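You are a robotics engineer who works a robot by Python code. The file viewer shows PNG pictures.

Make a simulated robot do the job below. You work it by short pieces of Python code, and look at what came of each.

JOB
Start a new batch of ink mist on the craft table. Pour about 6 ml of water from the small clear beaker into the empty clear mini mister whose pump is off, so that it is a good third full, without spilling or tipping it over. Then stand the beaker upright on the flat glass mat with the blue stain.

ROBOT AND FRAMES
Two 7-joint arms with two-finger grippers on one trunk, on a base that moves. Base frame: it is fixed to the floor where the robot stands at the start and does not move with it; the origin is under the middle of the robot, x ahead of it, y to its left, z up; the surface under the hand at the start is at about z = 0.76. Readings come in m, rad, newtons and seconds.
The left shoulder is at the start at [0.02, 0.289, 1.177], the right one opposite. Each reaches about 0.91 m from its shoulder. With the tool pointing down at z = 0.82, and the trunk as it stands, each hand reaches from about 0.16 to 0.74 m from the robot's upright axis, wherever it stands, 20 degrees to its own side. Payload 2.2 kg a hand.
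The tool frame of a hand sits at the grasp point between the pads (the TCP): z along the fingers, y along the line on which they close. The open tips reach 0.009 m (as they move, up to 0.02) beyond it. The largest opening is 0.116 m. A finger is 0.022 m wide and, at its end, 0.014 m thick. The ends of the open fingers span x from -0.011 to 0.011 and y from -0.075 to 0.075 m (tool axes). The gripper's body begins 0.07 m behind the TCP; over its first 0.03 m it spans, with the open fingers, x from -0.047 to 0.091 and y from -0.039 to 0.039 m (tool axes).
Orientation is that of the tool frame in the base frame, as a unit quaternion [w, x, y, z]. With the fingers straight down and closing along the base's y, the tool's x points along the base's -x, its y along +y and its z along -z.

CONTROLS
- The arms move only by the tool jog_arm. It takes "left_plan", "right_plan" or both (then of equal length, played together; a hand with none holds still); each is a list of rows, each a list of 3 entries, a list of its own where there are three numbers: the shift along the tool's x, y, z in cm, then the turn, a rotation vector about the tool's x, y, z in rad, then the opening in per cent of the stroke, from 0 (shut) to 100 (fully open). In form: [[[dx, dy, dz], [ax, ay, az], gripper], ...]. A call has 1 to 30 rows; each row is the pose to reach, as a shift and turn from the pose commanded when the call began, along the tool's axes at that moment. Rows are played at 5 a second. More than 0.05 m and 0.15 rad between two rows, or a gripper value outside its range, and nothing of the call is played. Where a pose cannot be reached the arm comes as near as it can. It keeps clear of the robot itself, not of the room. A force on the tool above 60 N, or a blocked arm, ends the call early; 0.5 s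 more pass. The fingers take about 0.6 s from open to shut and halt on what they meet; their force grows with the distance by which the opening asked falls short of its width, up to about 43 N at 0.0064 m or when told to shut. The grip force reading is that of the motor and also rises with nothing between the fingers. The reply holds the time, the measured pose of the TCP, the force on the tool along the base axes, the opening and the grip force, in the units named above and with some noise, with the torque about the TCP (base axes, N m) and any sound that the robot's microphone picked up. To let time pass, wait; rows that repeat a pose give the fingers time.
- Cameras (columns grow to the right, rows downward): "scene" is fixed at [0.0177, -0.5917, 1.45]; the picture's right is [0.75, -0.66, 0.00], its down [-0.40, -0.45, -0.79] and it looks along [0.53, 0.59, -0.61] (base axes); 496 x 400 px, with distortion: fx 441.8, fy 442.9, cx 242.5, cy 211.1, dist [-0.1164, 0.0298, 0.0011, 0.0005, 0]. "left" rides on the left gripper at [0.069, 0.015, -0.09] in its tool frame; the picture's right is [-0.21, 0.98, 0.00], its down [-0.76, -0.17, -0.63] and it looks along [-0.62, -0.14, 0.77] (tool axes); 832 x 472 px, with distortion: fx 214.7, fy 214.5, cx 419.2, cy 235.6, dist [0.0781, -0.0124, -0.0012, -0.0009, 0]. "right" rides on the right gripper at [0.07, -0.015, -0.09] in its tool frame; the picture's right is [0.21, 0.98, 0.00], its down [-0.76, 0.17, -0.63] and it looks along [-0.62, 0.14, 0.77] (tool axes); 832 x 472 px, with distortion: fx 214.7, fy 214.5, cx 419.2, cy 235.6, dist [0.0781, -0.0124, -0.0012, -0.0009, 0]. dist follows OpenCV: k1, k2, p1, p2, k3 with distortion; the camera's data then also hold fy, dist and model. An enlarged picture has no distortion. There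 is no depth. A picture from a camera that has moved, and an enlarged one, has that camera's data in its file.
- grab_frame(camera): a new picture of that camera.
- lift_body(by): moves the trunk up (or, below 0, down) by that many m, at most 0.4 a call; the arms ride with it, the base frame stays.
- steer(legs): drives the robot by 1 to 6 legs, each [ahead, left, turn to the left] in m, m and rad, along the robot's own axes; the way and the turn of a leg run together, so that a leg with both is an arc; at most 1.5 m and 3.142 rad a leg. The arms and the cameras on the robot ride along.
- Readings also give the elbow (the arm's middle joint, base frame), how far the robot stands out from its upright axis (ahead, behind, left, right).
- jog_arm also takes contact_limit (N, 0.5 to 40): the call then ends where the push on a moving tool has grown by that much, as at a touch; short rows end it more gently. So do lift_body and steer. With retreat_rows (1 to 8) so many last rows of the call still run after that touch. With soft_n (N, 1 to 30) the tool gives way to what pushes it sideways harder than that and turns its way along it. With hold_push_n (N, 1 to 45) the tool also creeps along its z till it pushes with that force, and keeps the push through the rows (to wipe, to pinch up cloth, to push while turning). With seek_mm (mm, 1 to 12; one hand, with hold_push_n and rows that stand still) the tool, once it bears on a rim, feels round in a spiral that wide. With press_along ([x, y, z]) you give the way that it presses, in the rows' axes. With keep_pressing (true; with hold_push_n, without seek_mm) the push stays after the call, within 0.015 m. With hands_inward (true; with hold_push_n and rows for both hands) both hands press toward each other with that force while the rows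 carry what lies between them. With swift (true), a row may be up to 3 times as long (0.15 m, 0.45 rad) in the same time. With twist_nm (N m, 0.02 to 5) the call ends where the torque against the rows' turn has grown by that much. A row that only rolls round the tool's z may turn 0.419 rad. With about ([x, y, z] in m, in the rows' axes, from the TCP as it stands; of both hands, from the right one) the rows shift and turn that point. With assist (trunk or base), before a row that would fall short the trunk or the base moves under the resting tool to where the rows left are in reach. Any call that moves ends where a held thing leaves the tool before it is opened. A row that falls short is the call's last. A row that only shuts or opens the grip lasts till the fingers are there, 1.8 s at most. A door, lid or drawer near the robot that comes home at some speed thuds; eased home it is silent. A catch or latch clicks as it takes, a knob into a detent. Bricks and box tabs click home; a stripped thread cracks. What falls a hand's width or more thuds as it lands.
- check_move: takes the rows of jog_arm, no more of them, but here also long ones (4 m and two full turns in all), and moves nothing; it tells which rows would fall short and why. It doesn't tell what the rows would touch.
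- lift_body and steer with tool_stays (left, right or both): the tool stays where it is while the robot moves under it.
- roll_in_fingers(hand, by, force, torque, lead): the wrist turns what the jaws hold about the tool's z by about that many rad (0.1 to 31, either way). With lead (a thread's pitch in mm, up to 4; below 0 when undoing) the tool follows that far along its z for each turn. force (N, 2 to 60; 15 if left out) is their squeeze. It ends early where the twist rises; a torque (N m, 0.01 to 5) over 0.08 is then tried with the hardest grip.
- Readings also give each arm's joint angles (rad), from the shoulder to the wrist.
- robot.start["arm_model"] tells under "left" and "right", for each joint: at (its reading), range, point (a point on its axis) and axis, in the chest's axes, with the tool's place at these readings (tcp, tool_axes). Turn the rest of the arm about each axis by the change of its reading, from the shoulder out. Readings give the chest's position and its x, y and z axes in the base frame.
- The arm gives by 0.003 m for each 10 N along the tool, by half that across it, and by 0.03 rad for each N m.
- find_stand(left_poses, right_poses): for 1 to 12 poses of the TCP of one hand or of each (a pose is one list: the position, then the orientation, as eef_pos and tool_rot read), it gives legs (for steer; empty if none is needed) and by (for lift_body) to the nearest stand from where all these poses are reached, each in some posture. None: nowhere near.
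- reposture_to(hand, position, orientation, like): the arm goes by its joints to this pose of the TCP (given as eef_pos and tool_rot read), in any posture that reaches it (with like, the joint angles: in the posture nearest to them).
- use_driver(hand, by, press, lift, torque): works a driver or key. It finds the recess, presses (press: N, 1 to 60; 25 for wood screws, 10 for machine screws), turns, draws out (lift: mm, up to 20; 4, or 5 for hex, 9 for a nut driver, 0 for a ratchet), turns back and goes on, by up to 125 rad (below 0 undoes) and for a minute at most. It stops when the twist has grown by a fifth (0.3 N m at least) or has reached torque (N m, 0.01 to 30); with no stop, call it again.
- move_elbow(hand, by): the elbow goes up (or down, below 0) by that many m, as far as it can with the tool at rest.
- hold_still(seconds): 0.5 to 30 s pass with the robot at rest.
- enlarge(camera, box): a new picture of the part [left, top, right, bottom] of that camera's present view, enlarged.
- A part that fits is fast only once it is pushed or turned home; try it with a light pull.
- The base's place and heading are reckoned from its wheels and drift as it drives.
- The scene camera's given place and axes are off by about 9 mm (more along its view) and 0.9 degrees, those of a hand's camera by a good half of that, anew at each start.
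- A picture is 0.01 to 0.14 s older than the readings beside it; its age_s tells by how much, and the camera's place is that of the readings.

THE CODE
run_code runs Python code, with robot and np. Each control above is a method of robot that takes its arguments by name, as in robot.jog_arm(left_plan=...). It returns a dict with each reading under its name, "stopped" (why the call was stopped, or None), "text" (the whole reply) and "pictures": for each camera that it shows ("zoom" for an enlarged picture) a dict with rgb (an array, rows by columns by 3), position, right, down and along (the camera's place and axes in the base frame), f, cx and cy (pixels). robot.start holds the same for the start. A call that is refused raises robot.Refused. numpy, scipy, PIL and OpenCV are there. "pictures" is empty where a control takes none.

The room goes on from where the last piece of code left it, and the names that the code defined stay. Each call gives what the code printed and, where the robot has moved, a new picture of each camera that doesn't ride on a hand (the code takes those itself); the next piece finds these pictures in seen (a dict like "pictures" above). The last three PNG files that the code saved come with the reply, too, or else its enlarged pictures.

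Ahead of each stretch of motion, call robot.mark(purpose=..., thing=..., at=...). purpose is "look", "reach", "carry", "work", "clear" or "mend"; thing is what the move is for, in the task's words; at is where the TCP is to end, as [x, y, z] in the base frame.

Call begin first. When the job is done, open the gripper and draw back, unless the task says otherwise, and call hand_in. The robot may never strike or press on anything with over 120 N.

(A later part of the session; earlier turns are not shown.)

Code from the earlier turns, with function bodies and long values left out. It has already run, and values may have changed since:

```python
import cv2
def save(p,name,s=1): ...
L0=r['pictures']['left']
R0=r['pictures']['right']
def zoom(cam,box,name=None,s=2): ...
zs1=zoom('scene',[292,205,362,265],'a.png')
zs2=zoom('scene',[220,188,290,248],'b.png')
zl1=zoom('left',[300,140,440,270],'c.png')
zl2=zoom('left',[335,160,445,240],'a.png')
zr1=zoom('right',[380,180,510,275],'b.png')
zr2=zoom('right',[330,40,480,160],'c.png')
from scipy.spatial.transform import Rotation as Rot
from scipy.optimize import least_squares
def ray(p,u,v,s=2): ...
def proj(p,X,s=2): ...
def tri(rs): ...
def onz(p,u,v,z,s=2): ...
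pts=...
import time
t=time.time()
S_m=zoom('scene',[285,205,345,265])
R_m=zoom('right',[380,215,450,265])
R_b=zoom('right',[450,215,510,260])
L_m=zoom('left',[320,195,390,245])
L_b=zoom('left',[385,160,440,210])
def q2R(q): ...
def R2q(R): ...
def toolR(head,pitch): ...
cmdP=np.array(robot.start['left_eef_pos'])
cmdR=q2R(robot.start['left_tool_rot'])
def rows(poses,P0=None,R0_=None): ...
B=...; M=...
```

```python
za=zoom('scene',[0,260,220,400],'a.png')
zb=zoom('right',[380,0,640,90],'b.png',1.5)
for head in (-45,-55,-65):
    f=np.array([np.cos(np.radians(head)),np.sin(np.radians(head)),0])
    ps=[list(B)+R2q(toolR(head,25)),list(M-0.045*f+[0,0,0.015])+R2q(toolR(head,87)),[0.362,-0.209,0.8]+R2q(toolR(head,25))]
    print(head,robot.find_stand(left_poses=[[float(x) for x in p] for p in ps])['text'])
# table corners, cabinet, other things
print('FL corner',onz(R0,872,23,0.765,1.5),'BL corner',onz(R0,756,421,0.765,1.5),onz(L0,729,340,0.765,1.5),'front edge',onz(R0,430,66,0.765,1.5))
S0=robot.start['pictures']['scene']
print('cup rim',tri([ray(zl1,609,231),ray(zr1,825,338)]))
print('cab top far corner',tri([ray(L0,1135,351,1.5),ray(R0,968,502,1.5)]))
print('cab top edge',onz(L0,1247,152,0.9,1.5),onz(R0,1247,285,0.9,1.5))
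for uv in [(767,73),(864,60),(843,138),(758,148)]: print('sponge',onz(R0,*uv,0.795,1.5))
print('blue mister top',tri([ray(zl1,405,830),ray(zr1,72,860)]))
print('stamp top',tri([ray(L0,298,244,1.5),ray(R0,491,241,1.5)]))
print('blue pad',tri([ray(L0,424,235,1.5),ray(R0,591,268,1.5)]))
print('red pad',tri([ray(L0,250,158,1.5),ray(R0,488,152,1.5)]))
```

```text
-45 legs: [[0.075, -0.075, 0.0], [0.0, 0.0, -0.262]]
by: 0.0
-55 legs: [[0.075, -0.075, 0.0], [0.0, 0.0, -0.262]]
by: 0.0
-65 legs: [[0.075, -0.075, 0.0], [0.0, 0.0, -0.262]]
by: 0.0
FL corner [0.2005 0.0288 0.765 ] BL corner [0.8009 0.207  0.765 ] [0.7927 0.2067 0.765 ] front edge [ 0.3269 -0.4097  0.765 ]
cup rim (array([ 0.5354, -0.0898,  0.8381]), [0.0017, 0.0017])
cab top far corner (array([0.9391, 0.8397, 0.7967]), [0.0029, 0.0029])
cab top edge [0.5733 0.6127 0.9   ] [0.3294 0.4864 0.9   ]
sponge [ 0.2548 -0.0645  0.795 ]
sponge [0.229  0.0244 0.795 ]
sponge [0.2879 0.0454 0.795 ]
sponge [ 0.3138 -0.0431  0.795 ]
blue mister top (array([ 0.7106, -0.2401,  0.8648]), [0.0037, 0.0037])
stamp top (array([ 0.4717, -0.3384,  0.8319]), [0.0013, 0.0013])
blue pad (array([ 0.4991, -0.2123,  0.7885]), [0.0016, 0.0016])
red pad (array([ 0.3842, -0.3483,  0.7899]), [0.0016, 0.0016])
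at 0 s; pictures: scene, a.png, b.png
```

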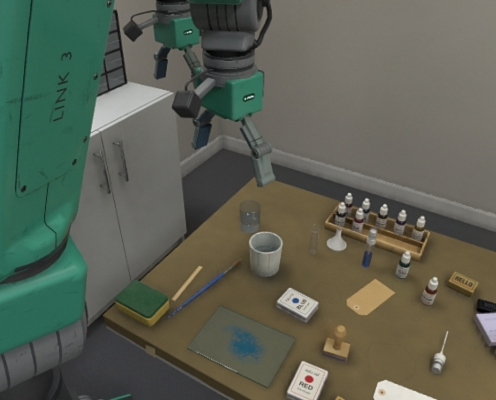

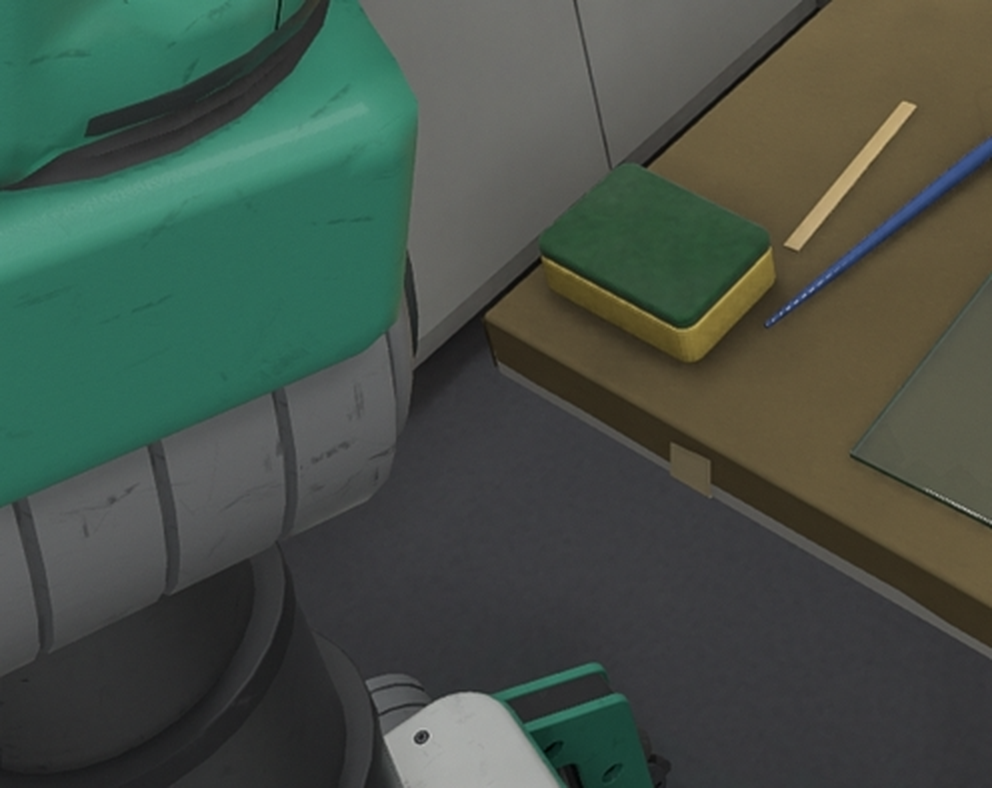

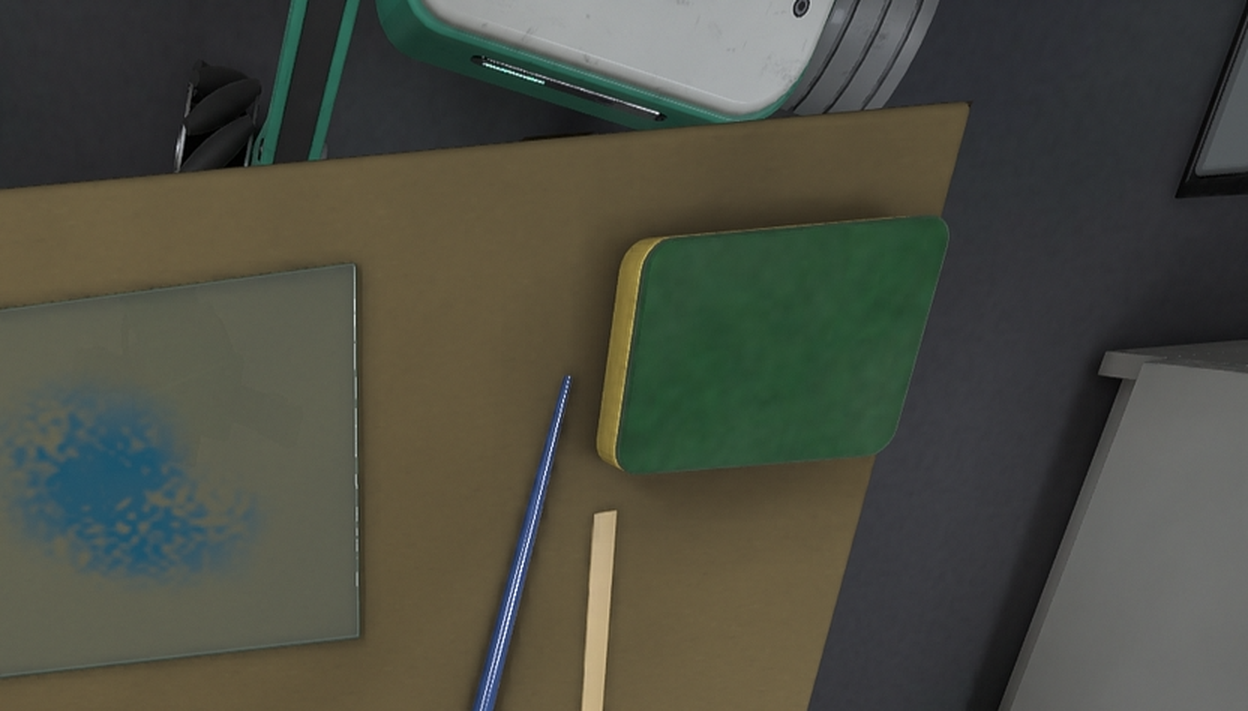

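```python
for z in (0.05,0.1,0.15,0.2):
    print(z,'scene rail end',onz(za,600,665,z),onz(za,622,698,z),'wheel',onz(za,665,765,z),' right: rail',onz(zb,268,160,z,1.5),onz(zb,315,158,z,1.5),'wheel rear',onz(zb,215,65,z,1.5))
print('floor seen to', [onz(za,*uv,0.0) for uv in [(498,370),(700,490),(990,660)]])
print('tape',onz(za,690,455,0.755),onz(zb,560,137,0.765,1.5))
for z in (0.2,0.3,0.4): print(z,'white front',onz(za,480,695,z),onz(zb,750,118,z,1.5),onz(zb,440,20,z,1.5))
AM=robot.start['arm_model']
def fk(q,side='left',full=False):
    m=AM[side];R=np.eye(3);t=np.zeros(3);P=[];A=[]
    for i in range(7):
        p=np.array(m['point'][i]);a=np.array(m['axis'][i]);a=a/np.linalg.norm(a)
        P.append(R@p+t);A.append(R@a)
        Ri=Rot.from_rotvec(a*(q[i]-m['at'][i])).as_matrix()
        t=t+R@(p-Ri@p);R=R@Ri
    tcp=R@np.array(m['tcp'])+t;Rt=R@np.array(m['tool_axes']).T
    return (tcp,Rt,np.array(P),np.array(A)) if full else (tcp,Rt)
lo,hi=np.array(AM['left']['range']).T
def ik(p,R,q0,base=(0,0,0,0),w=0.003):
    Rb=Rot.from_euler('z',base[2]).as_matrix()@np.array(robot.start['chest axes']).T;tb=np.array(robot.start['chest position'])+[base[0],base[1],base[3]]
    pc=Rb.T@(np.array(p)-tb);Rc=Rb.T@R
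    def res(q):
        t,Rt=fk(q);return np.r_[(t-pc)*3,Rot.from_matrix(Rt@Rc.T).as_rotvec(),w*(q-q0)]
    s=least_squares(res,np.clip(q0,lo+0.051,hi-0.051),bounds=(lo+0.05,hi-0.05))
    r=res(s.x);return s.x,np.linalg.norm(r[:3])/3,np.linalg.norm(r[3:6]),Rb@fk(s.x,full=True)[2][3]+tb
q00=np.array(AM['left']['at'])
def hv(h): return np.array([np.cos(np.radians(h)),np.sin(np.radians(h)),0])
for base in [(0,0,0,0),(0,0,-0.26,0),(0,0,-0.35,0),(0.02,-0.12,0,0)]:
  for head,a in [(-55,18),(-55,27)]:
    f=hv(head);Rg=toolR(head,a);q=q00
    print(base,head,a)
    for nm,p,R in [('mid',[0.5,0.1,1.0],toolR(-120,60)),('grasp',B,Rg),('pour',M-0.04*f+[0,0,0.015],toolR(head,a+59)),('mat',[0.362,-0.209,0.8],toolR(-60,a))]:
        q,e1,e2,el=ik(p,R,q,base);print('   ',nm,q.round(2),round(e1,4),round(e2,3),el.round(2))
```

```text
0.05 scene rail end [0.2561 0.2599 0.05  ] [0.2551 0.2244 0.05  ] wheel [0.2522 0.1562 0.05  ]  right: rail [ 0.2192 -0.1543  0.05  ] [ 0.21   -0.1177  0.05  ] wheel rear [ 0.1749 -0.2084  0.05  ]
0.1 scene rail end [0.2475 0.2294 0.1   ] [0.2466 0.1952 0.1   ] wheel [0.2438 0.1295 0.1   ]  right: rail [ 0.2221 -0.1563  0.1   ] [ 0.2133 -0.1212  0.1   ] wheel rear [ 0.1796 -0.2081  0.1   ]
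0.15 scene rail end [0.239 0.199 0.15 ] [0.2381 0.1661 0.15  ] wheel [0.2354 0.1028 0.15  ]  right: rail [ 0.225  -0.1583  0.15  ] [ 0.2165 -0.1248  0.15  ] wheel rear [ 0.1843 -0.2079  0.15  ]
0.2 scene rail end [0.2305 0.1686 0.2   ] [0.2296 0.1369 0.2   ] wheel [0.2271 0.0761 0.2   ]  right: rail [ 0.2278 -0.1604  0.2   ] [ 0.2197 -0.1283  0.2   ] wheel rear [ 0.189  -0.2076  0.2   ]
floor seen to [array([0.3422, 0.6154, 0.    ]), array([0.4148, 0.3773, 0.    ]), array([0.5066, 0.0819, 0.    ])]
tape [ 0.2142 -0.1094  0.755 ] [ 0.2348 -0.0931  0.765 ]
0.2 white front [0.1566 0.2044 0.2   ] [0.1356 0.1603 0.2   ] [ 0.1362 -0.0662  0.2   ]
0.3 white front [0.1455 0.1408 0.3   ] [0.1501 0.1256 0.3   ] [ 0.1507 -0.0793  0.3   ]
0.4 white front [0.1344 0.0771 0.4   ] [0.1646 0.0908 0.4   ] [ 0.1652 -0.0923  0.4   ]
(0, 0, 0, 0) -55 18
    mid [ 2.28  0.06  0.35  1.57  0.24 -0.94  1.1 ] 0.0 0.0 [0.32 0.3  1.39]
    grasp [ 1.59  0.11  0.41  1.39  2.05 -0.8  -0.02] 0.0 0.0 [0.38 0.32 1.16]
    pour [ 1.62 -0.35  0.73  0.59  2.41  0.96 -0.23] 0.0 0.0 [0.36 0.14 1.17]
    mat [ 1.43 -0.25  0.73  1.68  2.72 -1.   -0.85] 0.0 0.0 [0.36 0.18 1.1 ]
(0, 0, 0, 0) -55 27
    mid [ 2.28  0.06  0.35  1.57  0.24 -0.94  1.1 ] 0.0 0.0 [0.32 0.3  1.39]
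    grasp [ 1.71 -0.02  0.25  1.43  2.14 -0.74  0.1 ] 0.0 0.0 [0.39 0.27 1.2 ]
    pour [ 1.39 -0.35  1.56  0.41  1.47  1.34 -0.19] 0.0133 0.024 [0.35 0.13 1.12]
    mat [0.34 0.01 1.96 1.71 0.07 0.75 0.29] 0.0 0.0 [0.15 0.26 0.84]
(0, 0, -0.26, 0) -55 18
    mid [ 2.46  0.28  0.14  1.88  0.27 -0.78  1.04] 0.0 0.0 [0.36 0.31 1.43]
    grasp [ 1.68  0.31  0.23  1.67  2.23 -1.04 -0.16] 0.0 0.0 [0.46 0.28 1.19]
    pour [ 1.89 -0.08  0.47  1.17  2.59  0.62 -0.07] 0.0 0.0 [0.42 0.14 1.27]
    mat [ 1.48 -0.14  0.65  1.84  2.81 -1.25 -0.79] 0.0 0.0 [0.42 0.12 1.12]
(0, 0, -0.26, 0) -55 27
    mid [ 2.46  0.28  0.14  1.88  0.27 -0.78  1.04] 0.0 0.0 [0.36 0.31 1.43]
    grasp [ 1.78  0.16  0.09  1.71  2.32 -0.97 -0.04] 0.0 0.0 [0.46 0.23 1.22]
    pour [ 1.84 -0.16  0.42  0.98  2.7   0.86 -0.15] 0.0 0.0 [0.42 0.11 1.24]
    mat [ 0.9   0.26  1.34  1.86  2.81 -0.96 -1.69] 0.008 0.048 [0.38 0.27 0.95]
(0, 0, -0.35, 0) -55 18
    mid [ 2.53  0.35  0.04  1.97  0.28 -0.73  1.02] 0.0 0.0 [0.37 0.31 1.44]
    grasp [ 1.7   0.39  0.18  1.75  2.25 -1.11 -0.2 ] 0.0 0.0 [0.48 0.28 1.19]
    pour [ 1.96 -0.01  0.4   1.31  2.61  0.53 -0.04] 0.0 0.0 [0.44 0.13 1.29]
    mat [ 1.45 -0.05  0.67  1.9   2.81 -1.32 -0.83] 0.0 0.0 [0.44 0.11 1.11]
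(0, 0, -0.35, 0) -55 27
    mid [ 2.53  0.35  0.04  1.97  0.28 -0.73  1.02] 0.0 0.0 [0.37 0.31 1.44]
    grasp [ 1.8   0.24  0.05  1.8   2.35 -1.03 -0.09] 0.0 0.0 [0.48 0.23 1.23]
    pour [ 1.91 -0.08  0.37  1.14  2.71  0.77 -0.11] 0.0 0.0 [0.44 0.11 1.27]
    mat [ 0.75  0.34  1.5   1.93  2.81 -0.99 -1.85] 0.0054 0.032 [0.38 0.27 0.92]
(0.02, -0.12, 0, 0) -55 18
    mid [ 2.36  0.26  0.2   1.69  0.15 -0.97  0.95] 0.0 0.0 [0.31 0.26 1.41]
    grasp [ 1.58  0.46  0.5   1.5   1.7  -0.75  0.  ] 0.0 0.0 [0.37 0.32 1.15]
    pour [ 1.8  -0.    0.76  1.17  2.21  0.75 -0.09] 0.0 0.0 [0.4  0.15 1.24]
    mat [ 1.38  0.09  0.72  1.98  2.51 -1.06 -0.98] 0.0 0.0 [0.39 0.18 1.09]
(0.02, -0.12, 0, 0) -55 27
    mid [ 2.36  0.26  0.2   1.69  0.15 -0.97  0.95] 0.0 0.0 [0.31 0.26 1.41]
    grasp [ 1.7   0.34  0.34  1.55  1.82 -0.69  0.05] 0.0 0.0 [0.39 0.28 1.19]
    pour [ 1.78 -0.11  0.7   1.01  2.35  0.94 -0.18] 0.0 0.0 [0.4  0.11 1.23]
    mat [ 1.57 -0.08  0.61  2.03  2.74 -1.06 -0.85] 0.0 0.0 [0.4  0.12 1.15]
at 0 s; pictures: none, as the robot has not moved
```

```python
print('mister',proj(S0,[[0.653,-0.13,0.766],[0.653,-0.13,0.845]],1))
fin=np.array([[0.355+dx,-0.186+dy,z] for dx,dy,z in [(0,-0.075,1.145),(0,-0.057,1.145),(0,-0.085,1.19),(0.011,-0.075,1.145),(-0.011,-0.057,1.145)]])
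for th in (0,-0.18,-0.22,-0.26,-0.3):
    Rz=Rot.from_euler('z',th).as_matrix()
    print(th,proj(S0,fin@Rz.T,1).round(0).tolist())
    for head,a in [(-55,22),(-65,22)]:
        f=hv(head);Rg=toolR(head,a);q=q00
        for nm,p,R in [('mid',[0.5,0.1,1.0],toolR(-120,60)),('grasp',B,Rg),('pour',M-0.04*f+[0,0,0.015],toolR(head,a+59)),('mat',[0.362,-0.209,0.8],toolR(-65,a))]:
            q,e1,e2,el=ik(p,R,q,(0,0,th,0))
            if nm in('pour','mat'):print('   ',head,nm,q.round(2),round(e1,4),round(e2,3),el.round(2))
zg=zoom('scene',[110,0,300,195],'a.png',2.5)
```

```text
mister [[315.425  244.7039]
 [319.0202 217.985 ]]
0 [[269.0, 177.0], [259.0, 171.0], [276.0, 148.0], [275.0, 173.0], [253.0, 174.0]]
    -55 pour [ 1.41 -0.35  1.46  0.39  1.6   1.25 -0.21] 0.0012 0.002 [0.35 0.13 1.12]
    -55 mat [0.28 0.01 2.04 1.69 0.25 0.61 0.02] 0.0 0.0 [0.14 0.27 0.83]
    -65 pour [ 1.38 -0.35  1.58  0.36  1.51  1.28 -0.43] 0.0047 0.008 [0.35 0.13 1.12]
    -65 mat [ 0.21 -0.03  2.12  1.69  0.29  0.64 -0.13] 0.0 0.0 [0.11 0.25 0.83]
-0.18 [[272.0, 215.0], [263.0, 207.0], [279.0, 186.0], [280.0, 212.0], [255.0, 210.0]]
    -55 pour [ 1.81 -0.2   0.51  0.93  2.62  0.81 -0.15] 0.0 0.0 [0.4  0.13 1.23]
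    -55 mat [ 1.59 -0.26  0.58  1.81  2.81 -1.08 -0.66] 0.0 0.0 [0.4  0.11 1.16]
    -65 pour [ 1.72 -0.1   0.75  0.89  2.33  0.92 -0.25] 0.0 0.0 [0.42 0.16 1.21]
    -65 mat [ 1.49 -0.12  0.71  1.81  2.78 -1.02 -0.86] 0.0 0.0 [0.41 0.15 1.13]
-0.22 [[271.0, 225.0], [263.0, 216.0], [278.0, 196.0], [280.0, 222.0], [254.0, 219.0]]
    -55 pour [ 1.84 -0.16  0.48  1.01  2.63  0.77 -0.13] 0.0 0.0 [0.41 0.13 1.25]
    -55 mat [ 1.57 -0.2   0.6   1.83  2.81 -1.11 -0.71] 0.0 0.0 [0.41 0.11 1.15]
    -65 pour [ 1.76 -0.05  0.69  0.97  2.37  0.87 -0.23] 0.0 0.0 [0.43 0.16 1.22]
    -65 mat [ 1.51 -0.12  0.68  1.83  2.79 -1.07 -0.83] 0.0 0.0 [0.42 0.14 1.13]
-0.26 [[270.0, 235.0], [262.0, 226.0], [276.0, 206.0], [279.0, 232.0], [253.0, 229.0]]
    -55 pour [ 1.87 -0.12  0.45  1.09  2.64  0.73 -0.11] 0.0 0.0 [0.42 0.13 1.26]
    -55 mat [ 1.55 -0.14  0.63  1.86  2.81 -1.13 -0.76] 0.0 0.0 [0.42 0.12 1.14]
    -65 pour [ 1.8  -0.01  0.64  1.05  2.4   0.82 -0.21] 0.0 0.0 [0.44 0.16 1.24]
    -65 mat [ 1.52 -0.11  0.65  1.86  2.8  -1.11 -0.8 ] 0.0 0.0 [0.43 0.13 1.14]
-0.3 [[267.0, 246.0], [260.0, 236.0], [274.0, 217.0], [277.0, 243.0], [250.0, 239.0]]
    -55 pour [ 1.9  -0.08  0.43  1.16  2.65  0.68 -0.09] 0.0 0.0 [0.43 0.13 1.27]
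    -55 mat [ 1.53 -0.09  0.64  1.89  2.81 -1.15 -0.8 ] 0.0 0.0 [0.43 0.12 1.14]
    -65 pour [ 1.84  0.02  0.6   1.12  2.42  0.77 -0.19] 0.0 0.0 [0.45 0.16 1.25]
    -65 mat [ 1.53 -0.09  0.64  1.89  2.81 -1.15 -0.8 ] 0.0 0.0 [0.43 0.12 1.14]
at 0 s; pictures: a.png
```

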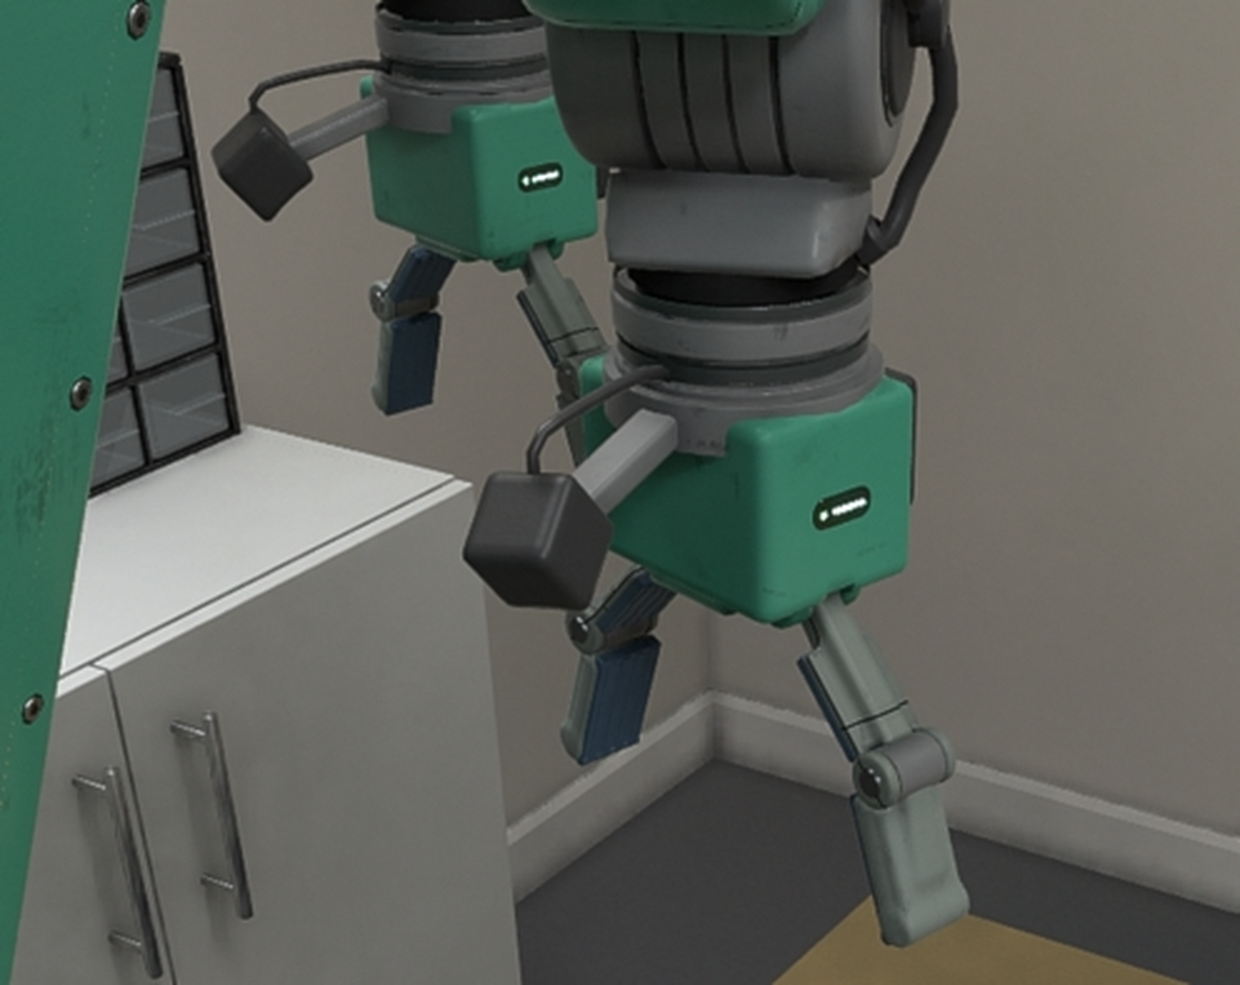

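```python
robot.mark(purpose='reach',thing='small clear beaker',at=[0.609,0.037,0.802])
r=robot.steer(legs=[[0,0,-0.26]]); print(r['text']); last=r
```

```text
clock: 1.5
left_eef_pos: [0.4729, -0.0383, 1.163]
left_tool_rot: [-0.002, 0.13, 0.991, 0.0]
left_contact_force: [-0.8, 0.5, 0.4]
left_ft_torque: [-0.06, -0.01, -0.03]
left_finger_gap: 0.1145
left_grasp_force: 0.2
left_joint angles: [2.709, -0.052, 0.52, 1.639, -0.188, -1.105, 0.583]
left_elbow: [0.2542, 0.1902, 1.4937]
right_eef_pos: [0.2952, -0.2711, 1.1539]
right_tool_rot: [-0.001, 0.131, 0.991, 0.001]
right_contact_force: [0.5, 0.5, 0.2]
right_ft_torque: [-0.01, 0.01, -0.03]
right_finger_gap: 0.1141
right_grasp_force: 0.1
right_joint angles: [2.967, 0.227, 0.483, 2.133, -0.34, -0.983, 0.649]
right_elbow: [0.0117, -0.3737, 1.5261]
trunk travel left (down, up): [-0.321, 0.169]
robot x, y, heading: [-0.0006, 0.0029, -0.265]
stands out: [0.522, 0.313, 0.351, 0.428]
chest position: [0.0043, -0.001, 1.1763]
chest axes: [[0.9661, -0.2583, -0.0031], [0.2583, 0.9661, 0.0006], [0.0029, -0.0014, 1.0]]
at 2 s; pictures: scene
```

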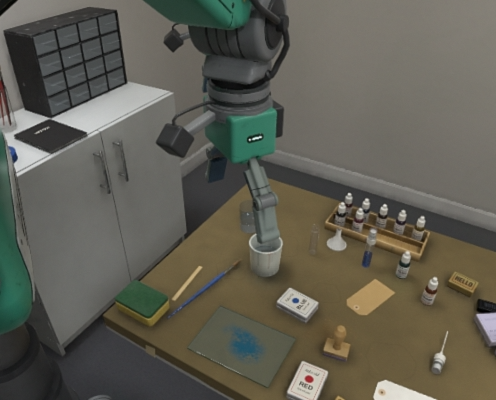

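```python
r=robot.grab_frame(camera='left'); L1=r['pictures']['left']; print(r['text']); print(r.keys())
R1=robot.grab_frame(camera='right')['pictures']['right']
def zat(cam,full,X,w,h,name=None,s=2):
    u,v=proj(full,X,1)[0]; W,H=full['rgb'].shape[1],full['rgb'].shape[0]
    l=int(np.clip(u-w/2,0,W-w));t=int(np.clip(v-h/2,0,H-h))
    return zoom(cam,[l,t,l+w,t+h],name,s)
save(R1,'a.png',1.5)
L1z=zat('left',L1,[0.65,-0.07,0.8],190,108,'b.png')
R1z=zat('right',R1,[0.65,-0.07,0.8],138,78,'c.png')
for z in (L1,L1z,R1,R1z): print({k:v for k,v in z.items() if k!='rgb'})
```

```text
taken
dict_keys(['stopped', 'text', 'taken', 'pictures'])
{'position': array([ 0.4089, -0.0045,  1.253 ]), 'right': array([0.4596, 0.8881, 0.    ]), 'down': array([ 0.6894, -0.3567,  0.6305]), 'along': array([ 0.56  , -0.2898, -0.7762]), 'f': 214.7, 'cx': 419.2, 'cy': 235.6, 'fy': 214.5, 'dist': array([ 0.0781, -0.0124, -0.0012, -0.0009,  0.    ]), 'model': 'radial', 'age_s': 0.034}
{'position': array([ 0.4089, -0.0045,  1.253 ]), 'right': array([0.4596, 0.8881, 0.    ]), 'down': array([ 0.6894, -0.3567,  0.6305]), 'along': array([ 0.56  , -0.2898, -0.7762]), 'f': 954.6, 'cx': 322.5, 'cy': 418.5, 'age_s': 0.034}
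{'position': array([ 0.2253, -0.2688,  1.2445]), 'right': array([0.0445, 0.999 , 0.001 ]), 'down': array([ 0.7746, -0.0352,  0.6315]), 'along': array([ 0.6309, -0.0273, -0.7754]), 'f': 214.7, 'cx': 419.2, 'cy': 235.6, 'fy': 214.5, 'dist': array([ 0.0781, -0.0124, -0.0012, -0.0009,  0.    ]), 'model': 'radial', 'age_s': 0.028}
{'position': array([ 0.2253, -0.2688,  1.2445]), 'right': array([0.0445, 0.999 , 0.001 ]), 'down': array([ 0.7746, -0.0352,  0.6315]), 'along': array([ 0.6309, -0.0273, -0.7754]), 'f': 1305.4, 'cx': -38.2, 'cy': 149.5, 'age_s': 0.028}
at 2 s; pictures: a.png, b.png, c.png
```

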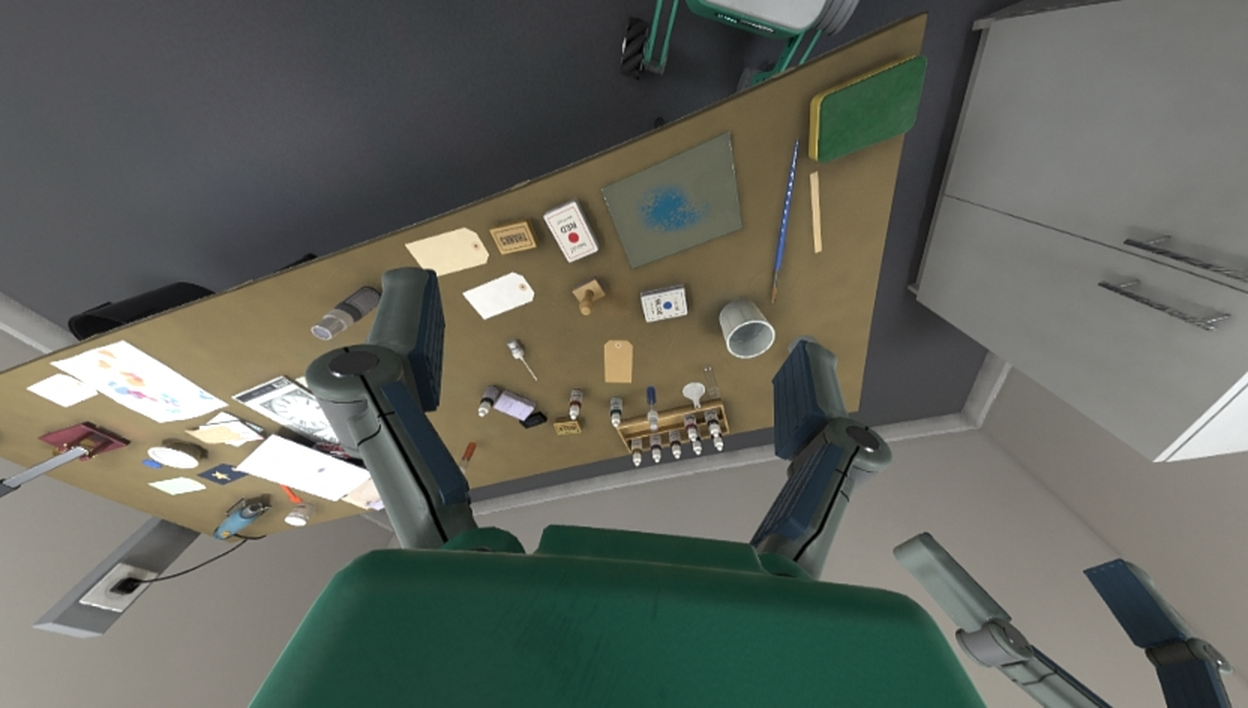

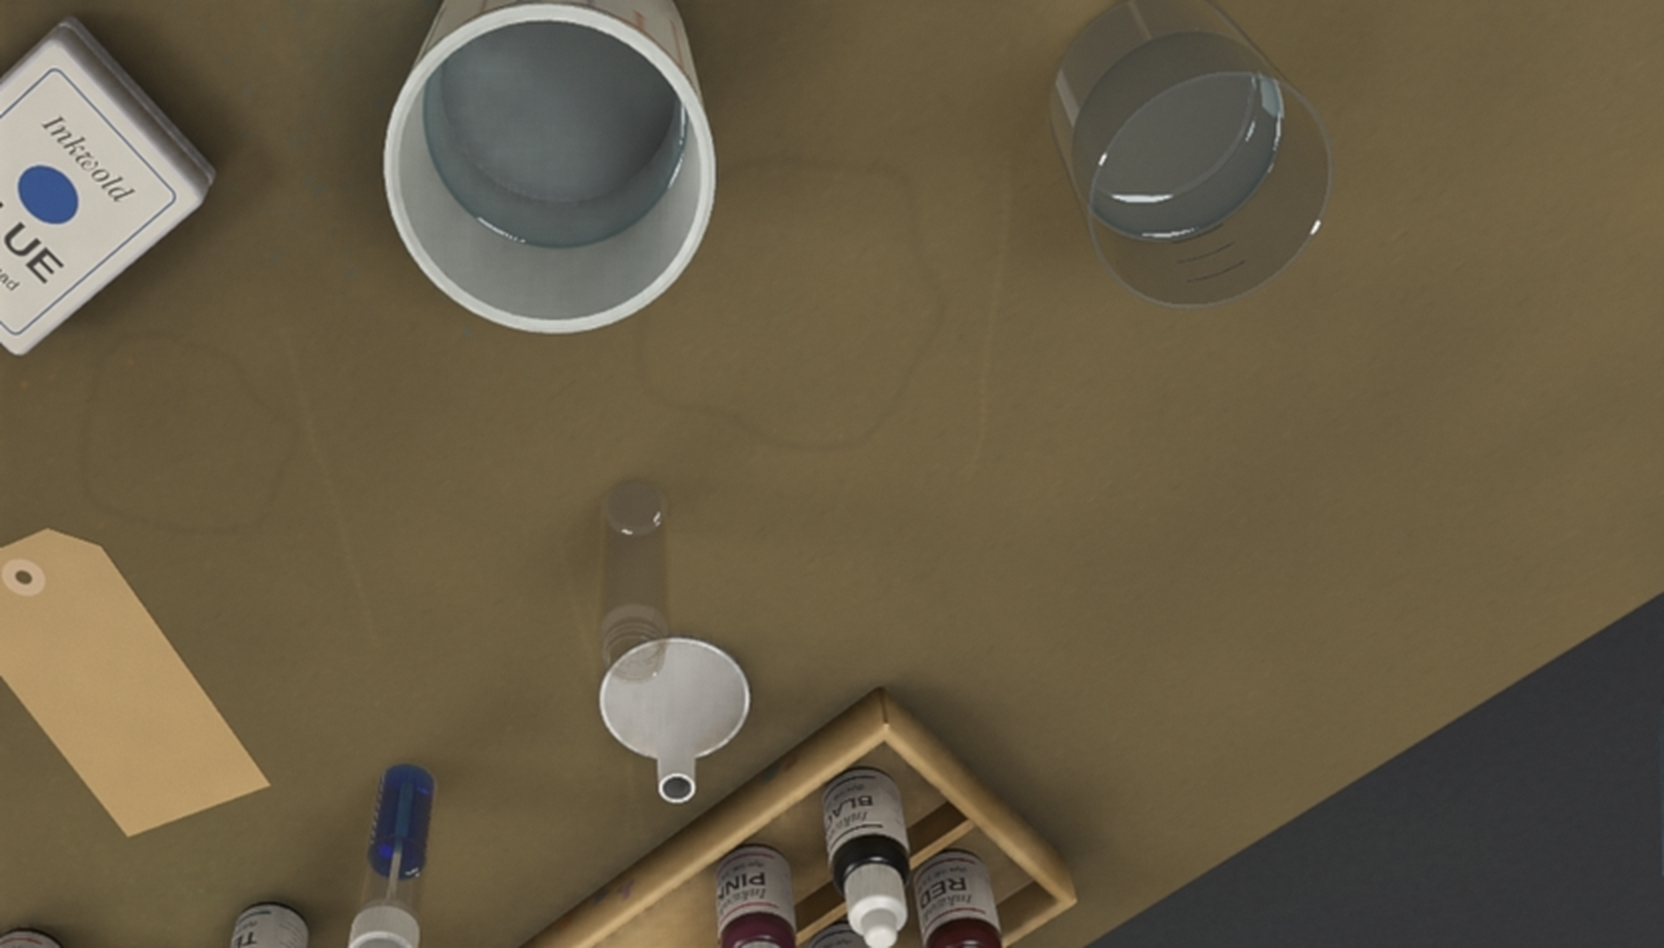

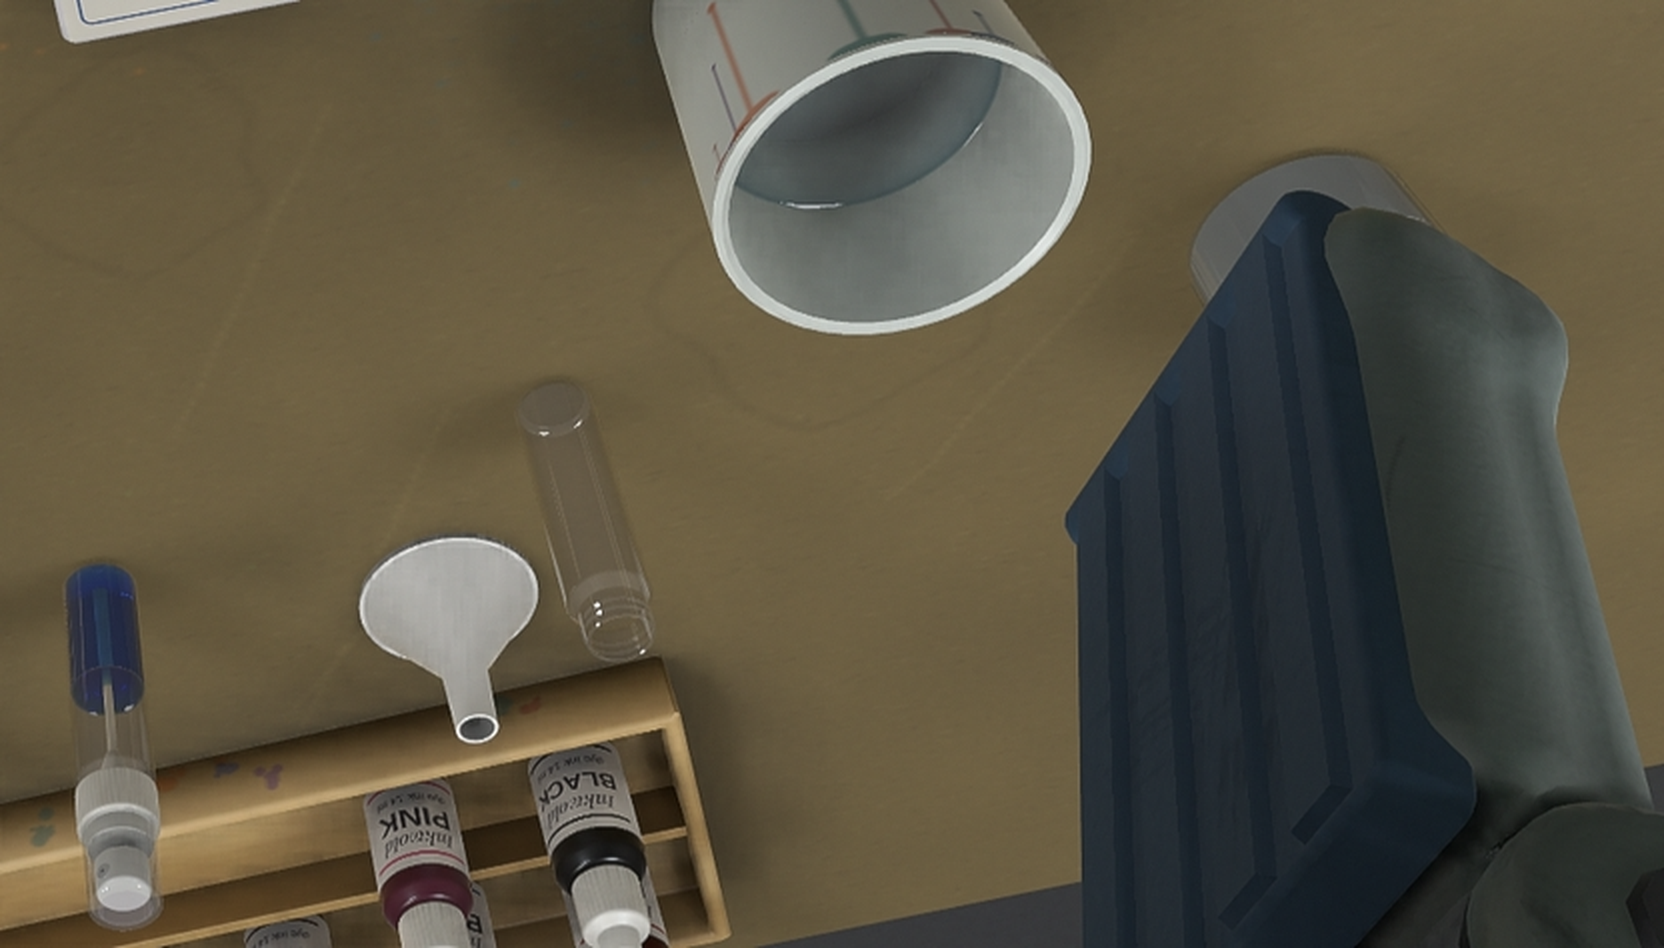

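```python
print('funtip',tri([ray(L1z,677,787),ray(R1z,477,727)]))
print('btop',onz(L1z,1210,189,0.8306), 'mbot',tri([ray(L1z,636,508),ray(R1z,554,410)]))
R1_m=zat('right',R1,[0.653,-0.13,0.82],40,40)
R1_tiles=[zoom('right',b) for b in ([340,110,520,220],[380,200,520,315])]
L1_tiles=[zat('left',L1,[0.52,-0.2,0.79],190,108),zat('left',L1,[0.72,-0.17,0.80],150,85)]
cmdP=np.array(last['left_eef_pos']);cmdR=toolR(165.0,90)
print(Rot.from_matrix(cmdR.T@q2R(last['left_tool_rot'])).as_rotvec())
HEAD=-65;PIT=25
Rg=toolR(HEAD,PIT);f=hv(HEAD)
B=np.array([0.609,0.037,0.802])
pre=B-0.075*Rg[:,2]+[0,0,0.005]
def ease(t,a=0.25):
    # trapezoid-like speed with cosine ramps
    ts=np.linspace(0,1,1001);v=np.ones_like(ts)
    v[ts<a]=0.5-0.5*np.cos(np.pi*ts[ts<a]/a);v[ts>1-a]=0.5-0.5*np.cos(np.pi*(1-ts[ts>1-a])/a)
    s=np.cumsum(v);s=(s-s[0])/(s[-1]-s[0]);return float(np.interp(t,ts,s))
def bez(P,s):
    P=[np.array(p,float) for p in P]
    while len(P)>1:P=[a*(1-s)+b*s for a,b in zip(P[:-1],P[1:])]
    return P[0]
def steps(ps):
    p0,R0_=cmdP,cmdR;o=[]
    for p,R,g in ps:
        o.append((np.linalg.norm(p-p0),Rot.from_matrix(R0_.T@R).magnitude()));p0,R0_=p,R
    return np.array(o).max(0)
N=25;path=[]
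for i in range(1,N+1):
    s=ease(i/N)
    path.append((bez([cmdP,cmdP+[0.03,0.08,-0.08],pre-0.05*f+[0,0,0.10],pre],s),toolR(165+(360+HEAD-165)*s,90+(PIT-90)*s),100-22*s))
print(steps(path),pre)
print(robot.check_move(left_plan=rows(path))['text'])
q=q00
for p,R,g in path[2::2]:
    q,e1,e2,el=ik(p,R,q,(0,0,-0.261,0));print(p.round(3),q.round(2),round(e1,4),el.round(2),(p-0.2076*R[:,2]).round(2))
long=[path[6],path[12],path[18],path[24],(B,Rg,78),(B+[0,0,0.05],Rg,45),(M-0.04*f+[0,0,0.02],toolR(HEAD,PIT+35),45),(M-0.04*f+[0,0,0.015],toolR(HEAD,PIT+63),45),(M-0.06*f+[0,0,0.07],Rg,45),(np.array([0.37,-0.2,0.91]),Rg,45),(np.array([0.37,-0.2,0.805]),Rg,45)]
print(robot.check_move(left_plan=rows(long))['text'])
```

```text
funtip (array([ 0.7161, -0.1534,  0.8125]), [0.0019, 0.0019])
btop [0.6058 0.0356 0.8306] mbot (array([ 0.6509, -0.1332,  0.7693]), [0.0023, 0.0023])
[ 0.0005  0.004  -0.0009]
[0.0225 0.1353] [0.5803 0.0986 0.8387]
every row is in reach
[ 0.475 -0.032  1.156] [ 2.68 -0.06  0.5   1.62 -0.17 -1.12  0.62] 0.0 [0.26 0.19 1.49] [ 0.48 -0.03  1.36]
[ 0.483 -0.013  1.136] [ 2.64 -0.04  0.44  1.61 -0.11 -1.14  0.7 ] 0.0 [0.28 0.2  1.48] [ 0.51 -0.01  1.34]
[0.494 0.013 1.106] [ 2.56  0.01  0.36  1.62 -0.04 -1.15  0.81] 0.0 [0.31 0.21 1.47] [0.54 0.02 1.31]
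[0.507 0.038 1.072] [ 2.49  0.08  0.29  1.63  0.05 -1.11  0.9 ] 0.0 [0.34 0.23 1.45] [0.57 0.07 1.27]
[0.52  0.062 1.036] [ 2.41  0.18  0.23  1.64  0.14 -1.05  0.96] 0.0 [0.36 0.26 1.42] [0.59 0.12 1.22]
[0.533 0.082 0.999] [ 2.33  0.29  0.2   1.67  0.24 -0.95  1.  ] 0.0 [0.39 0.3  1.4 ] [0.6  0.18 1.17]
[0.546 0.097 0.961] [ 2.25  0.43  0.2   1.7   0.36 -0.82  1.  ] 0.0 [0.4  0.34 1.36] [0.6  0.22 1.12]
[0.558 0.107 0.924] [ 2.15  0.59  0.26  1.74  0.48 -0.65  0.94] 0.0 [0.41 0.39 1.32] [0.58 0.26 1.06]
[0.568 0.11  0.887] [ 1.98  0.79  0.44  1.78  0.62 -0.43  0.81] 0.0 [0.41 0.45 1.26] [0.55 0.28 1.01]
[0.576 0.105 0.857] [ 1.63  0.99  0.84  1.82  0.76 -0.2   0.57] 0.0 [0.38 0.5  1.17] [0.52 0.28 0.96]
[0.58  0.1   0.841] [ 1.21  1.07  1.32  1.83  0.77 -0.05  0.44] 0.0 [0.35 0.52 1.1 ] [0.5  0.27 0.93]
[0.58  0.099 0.839] [ 1.12  1.07  1.42  1.83  0.77 -0.02  0.42] 0.0 [0.35 0.52 1.09] [0.5  0.27 0.93]
every row is in reach
at 2 s; pictures: scene, 044_zoom.png, 045_zoom.png, 046_zoom.png
```

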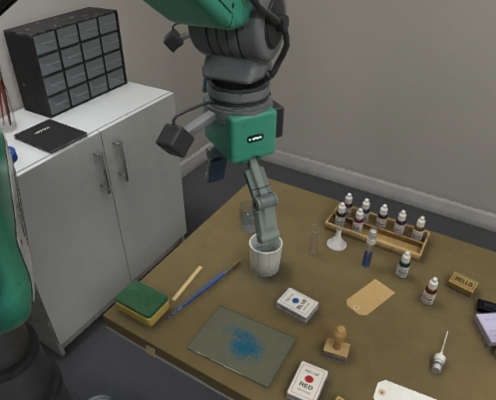

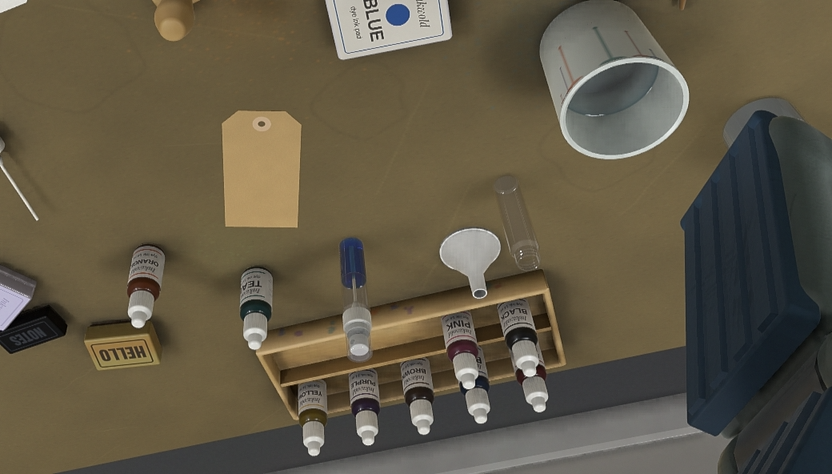

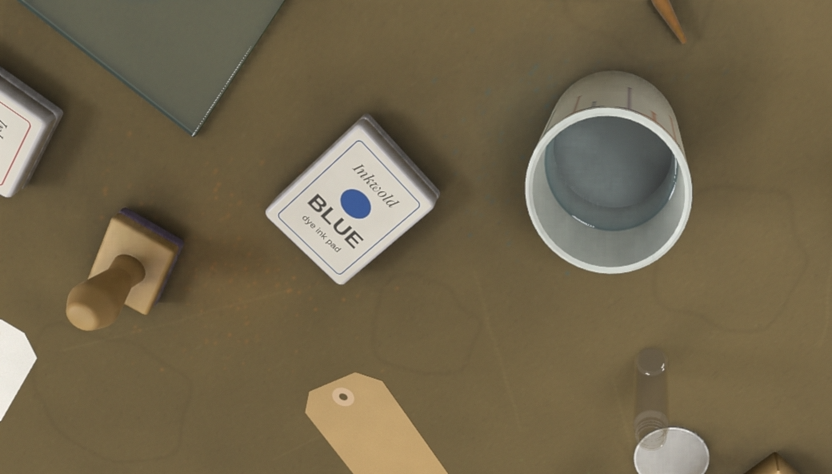

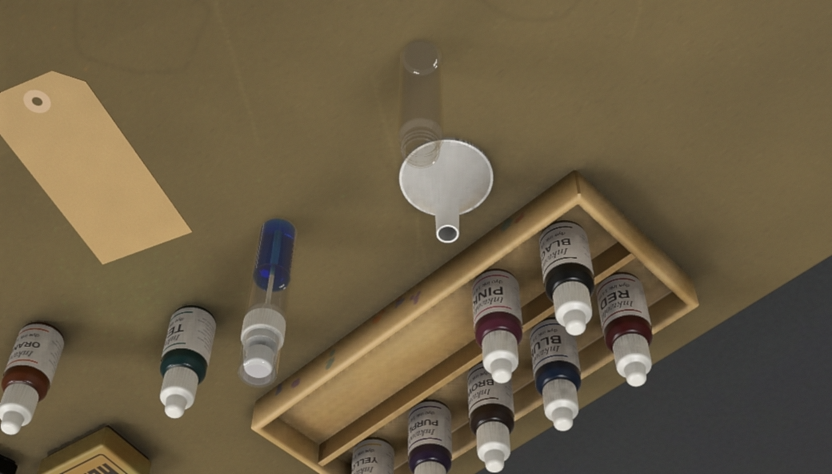

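```python
B=np.array([0.606,0.035,0.802]);pre=B-0.075*Rg[:,2]+[0,0,0.005]
path=[]
for i in range(1,N+1):
    s=ease(i/N)
    path.append((bez([cmdP,cmdP+[0.03,0.08,-0.08],pre-0.05*f+[0,0,0.10],pre],s),toolR(165+(360+HEAD-165)*s,90+(PIT-90)*s),100-22*s))
log=[]
def go(ps,**k):
    global cmdP,cmdR,last
    r=robot.jog_arm(left_plan=rows(ps),**k);last=r
    if r['stopped'] is None: cmdP,cmdR=np.array(ps[-1][0]),ps[-1][1]
    else: cmdP,cmdR=np.array(r['left_eef_pos']),q2R(r['left_tool_rot'])
    log.append((cmdP.copy(),cmdR.copy(),r))
    print('\n'.join(l for l in r['text'].split('\n') if not l.startswith(('right_','stands','chest axes'))))
    print('stopped',r['stopped'],'err mm',(1000*(np.array(r['left_eef_pos'])-cmdP)).round(1),'deg',np.degrees(Rot.from_matrix(cmdR.T@q2R(r['left_tool_rot'])).as_rotvec()).round(2))
    return r
robot.mark(purpose='reach',thing='small clear beaker',at=B.tolist())
r=go(path)
L2=robot.grab_frame(camera='left')['pictures']['left'];save(L2,'a.png',1.5);st2=r
L2z=zat('left',L2,[0.606,0.035,0.81],280,160,'b.png')
L2m=zat('left',L2,[0.68,-0.14,0.81],140,80,'c.png')
```

```text
clock: 7.7
left_eef_pos: [0.5761, 0.0988, 0.8395]
left_tool_rot: [0.287, 0.714, -0.451, 0.453]
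left_contact_force: [-0.2, -0.5, -0.3]
left_ft_torque: [0.0, -0.02, 0.01]
left_finger_gap: 0.0904
left_grasp_force: 0.0
left_joint angles: [1.084, 1.087, 1.471, 1.859, 0.953, 0.009, 0.22]
left_elbow: [0.3399, 0.5285, 1.084]
left joints allow a turn about the tool's z of: [6.283, -4.712]
trunk travel left (down, up): [-0.321, 0.169]
robot x, y, heading: [-0.0007, 0.0027, -0.263]
chest position: [0.0035, 0.001, 1.1762]
stopped None err mm [-1.2  2.2  0.8] deg [ 0.33 -0.17 -0.23]
at 8 s; pictures: scene, a.png, b.png, c.png
```

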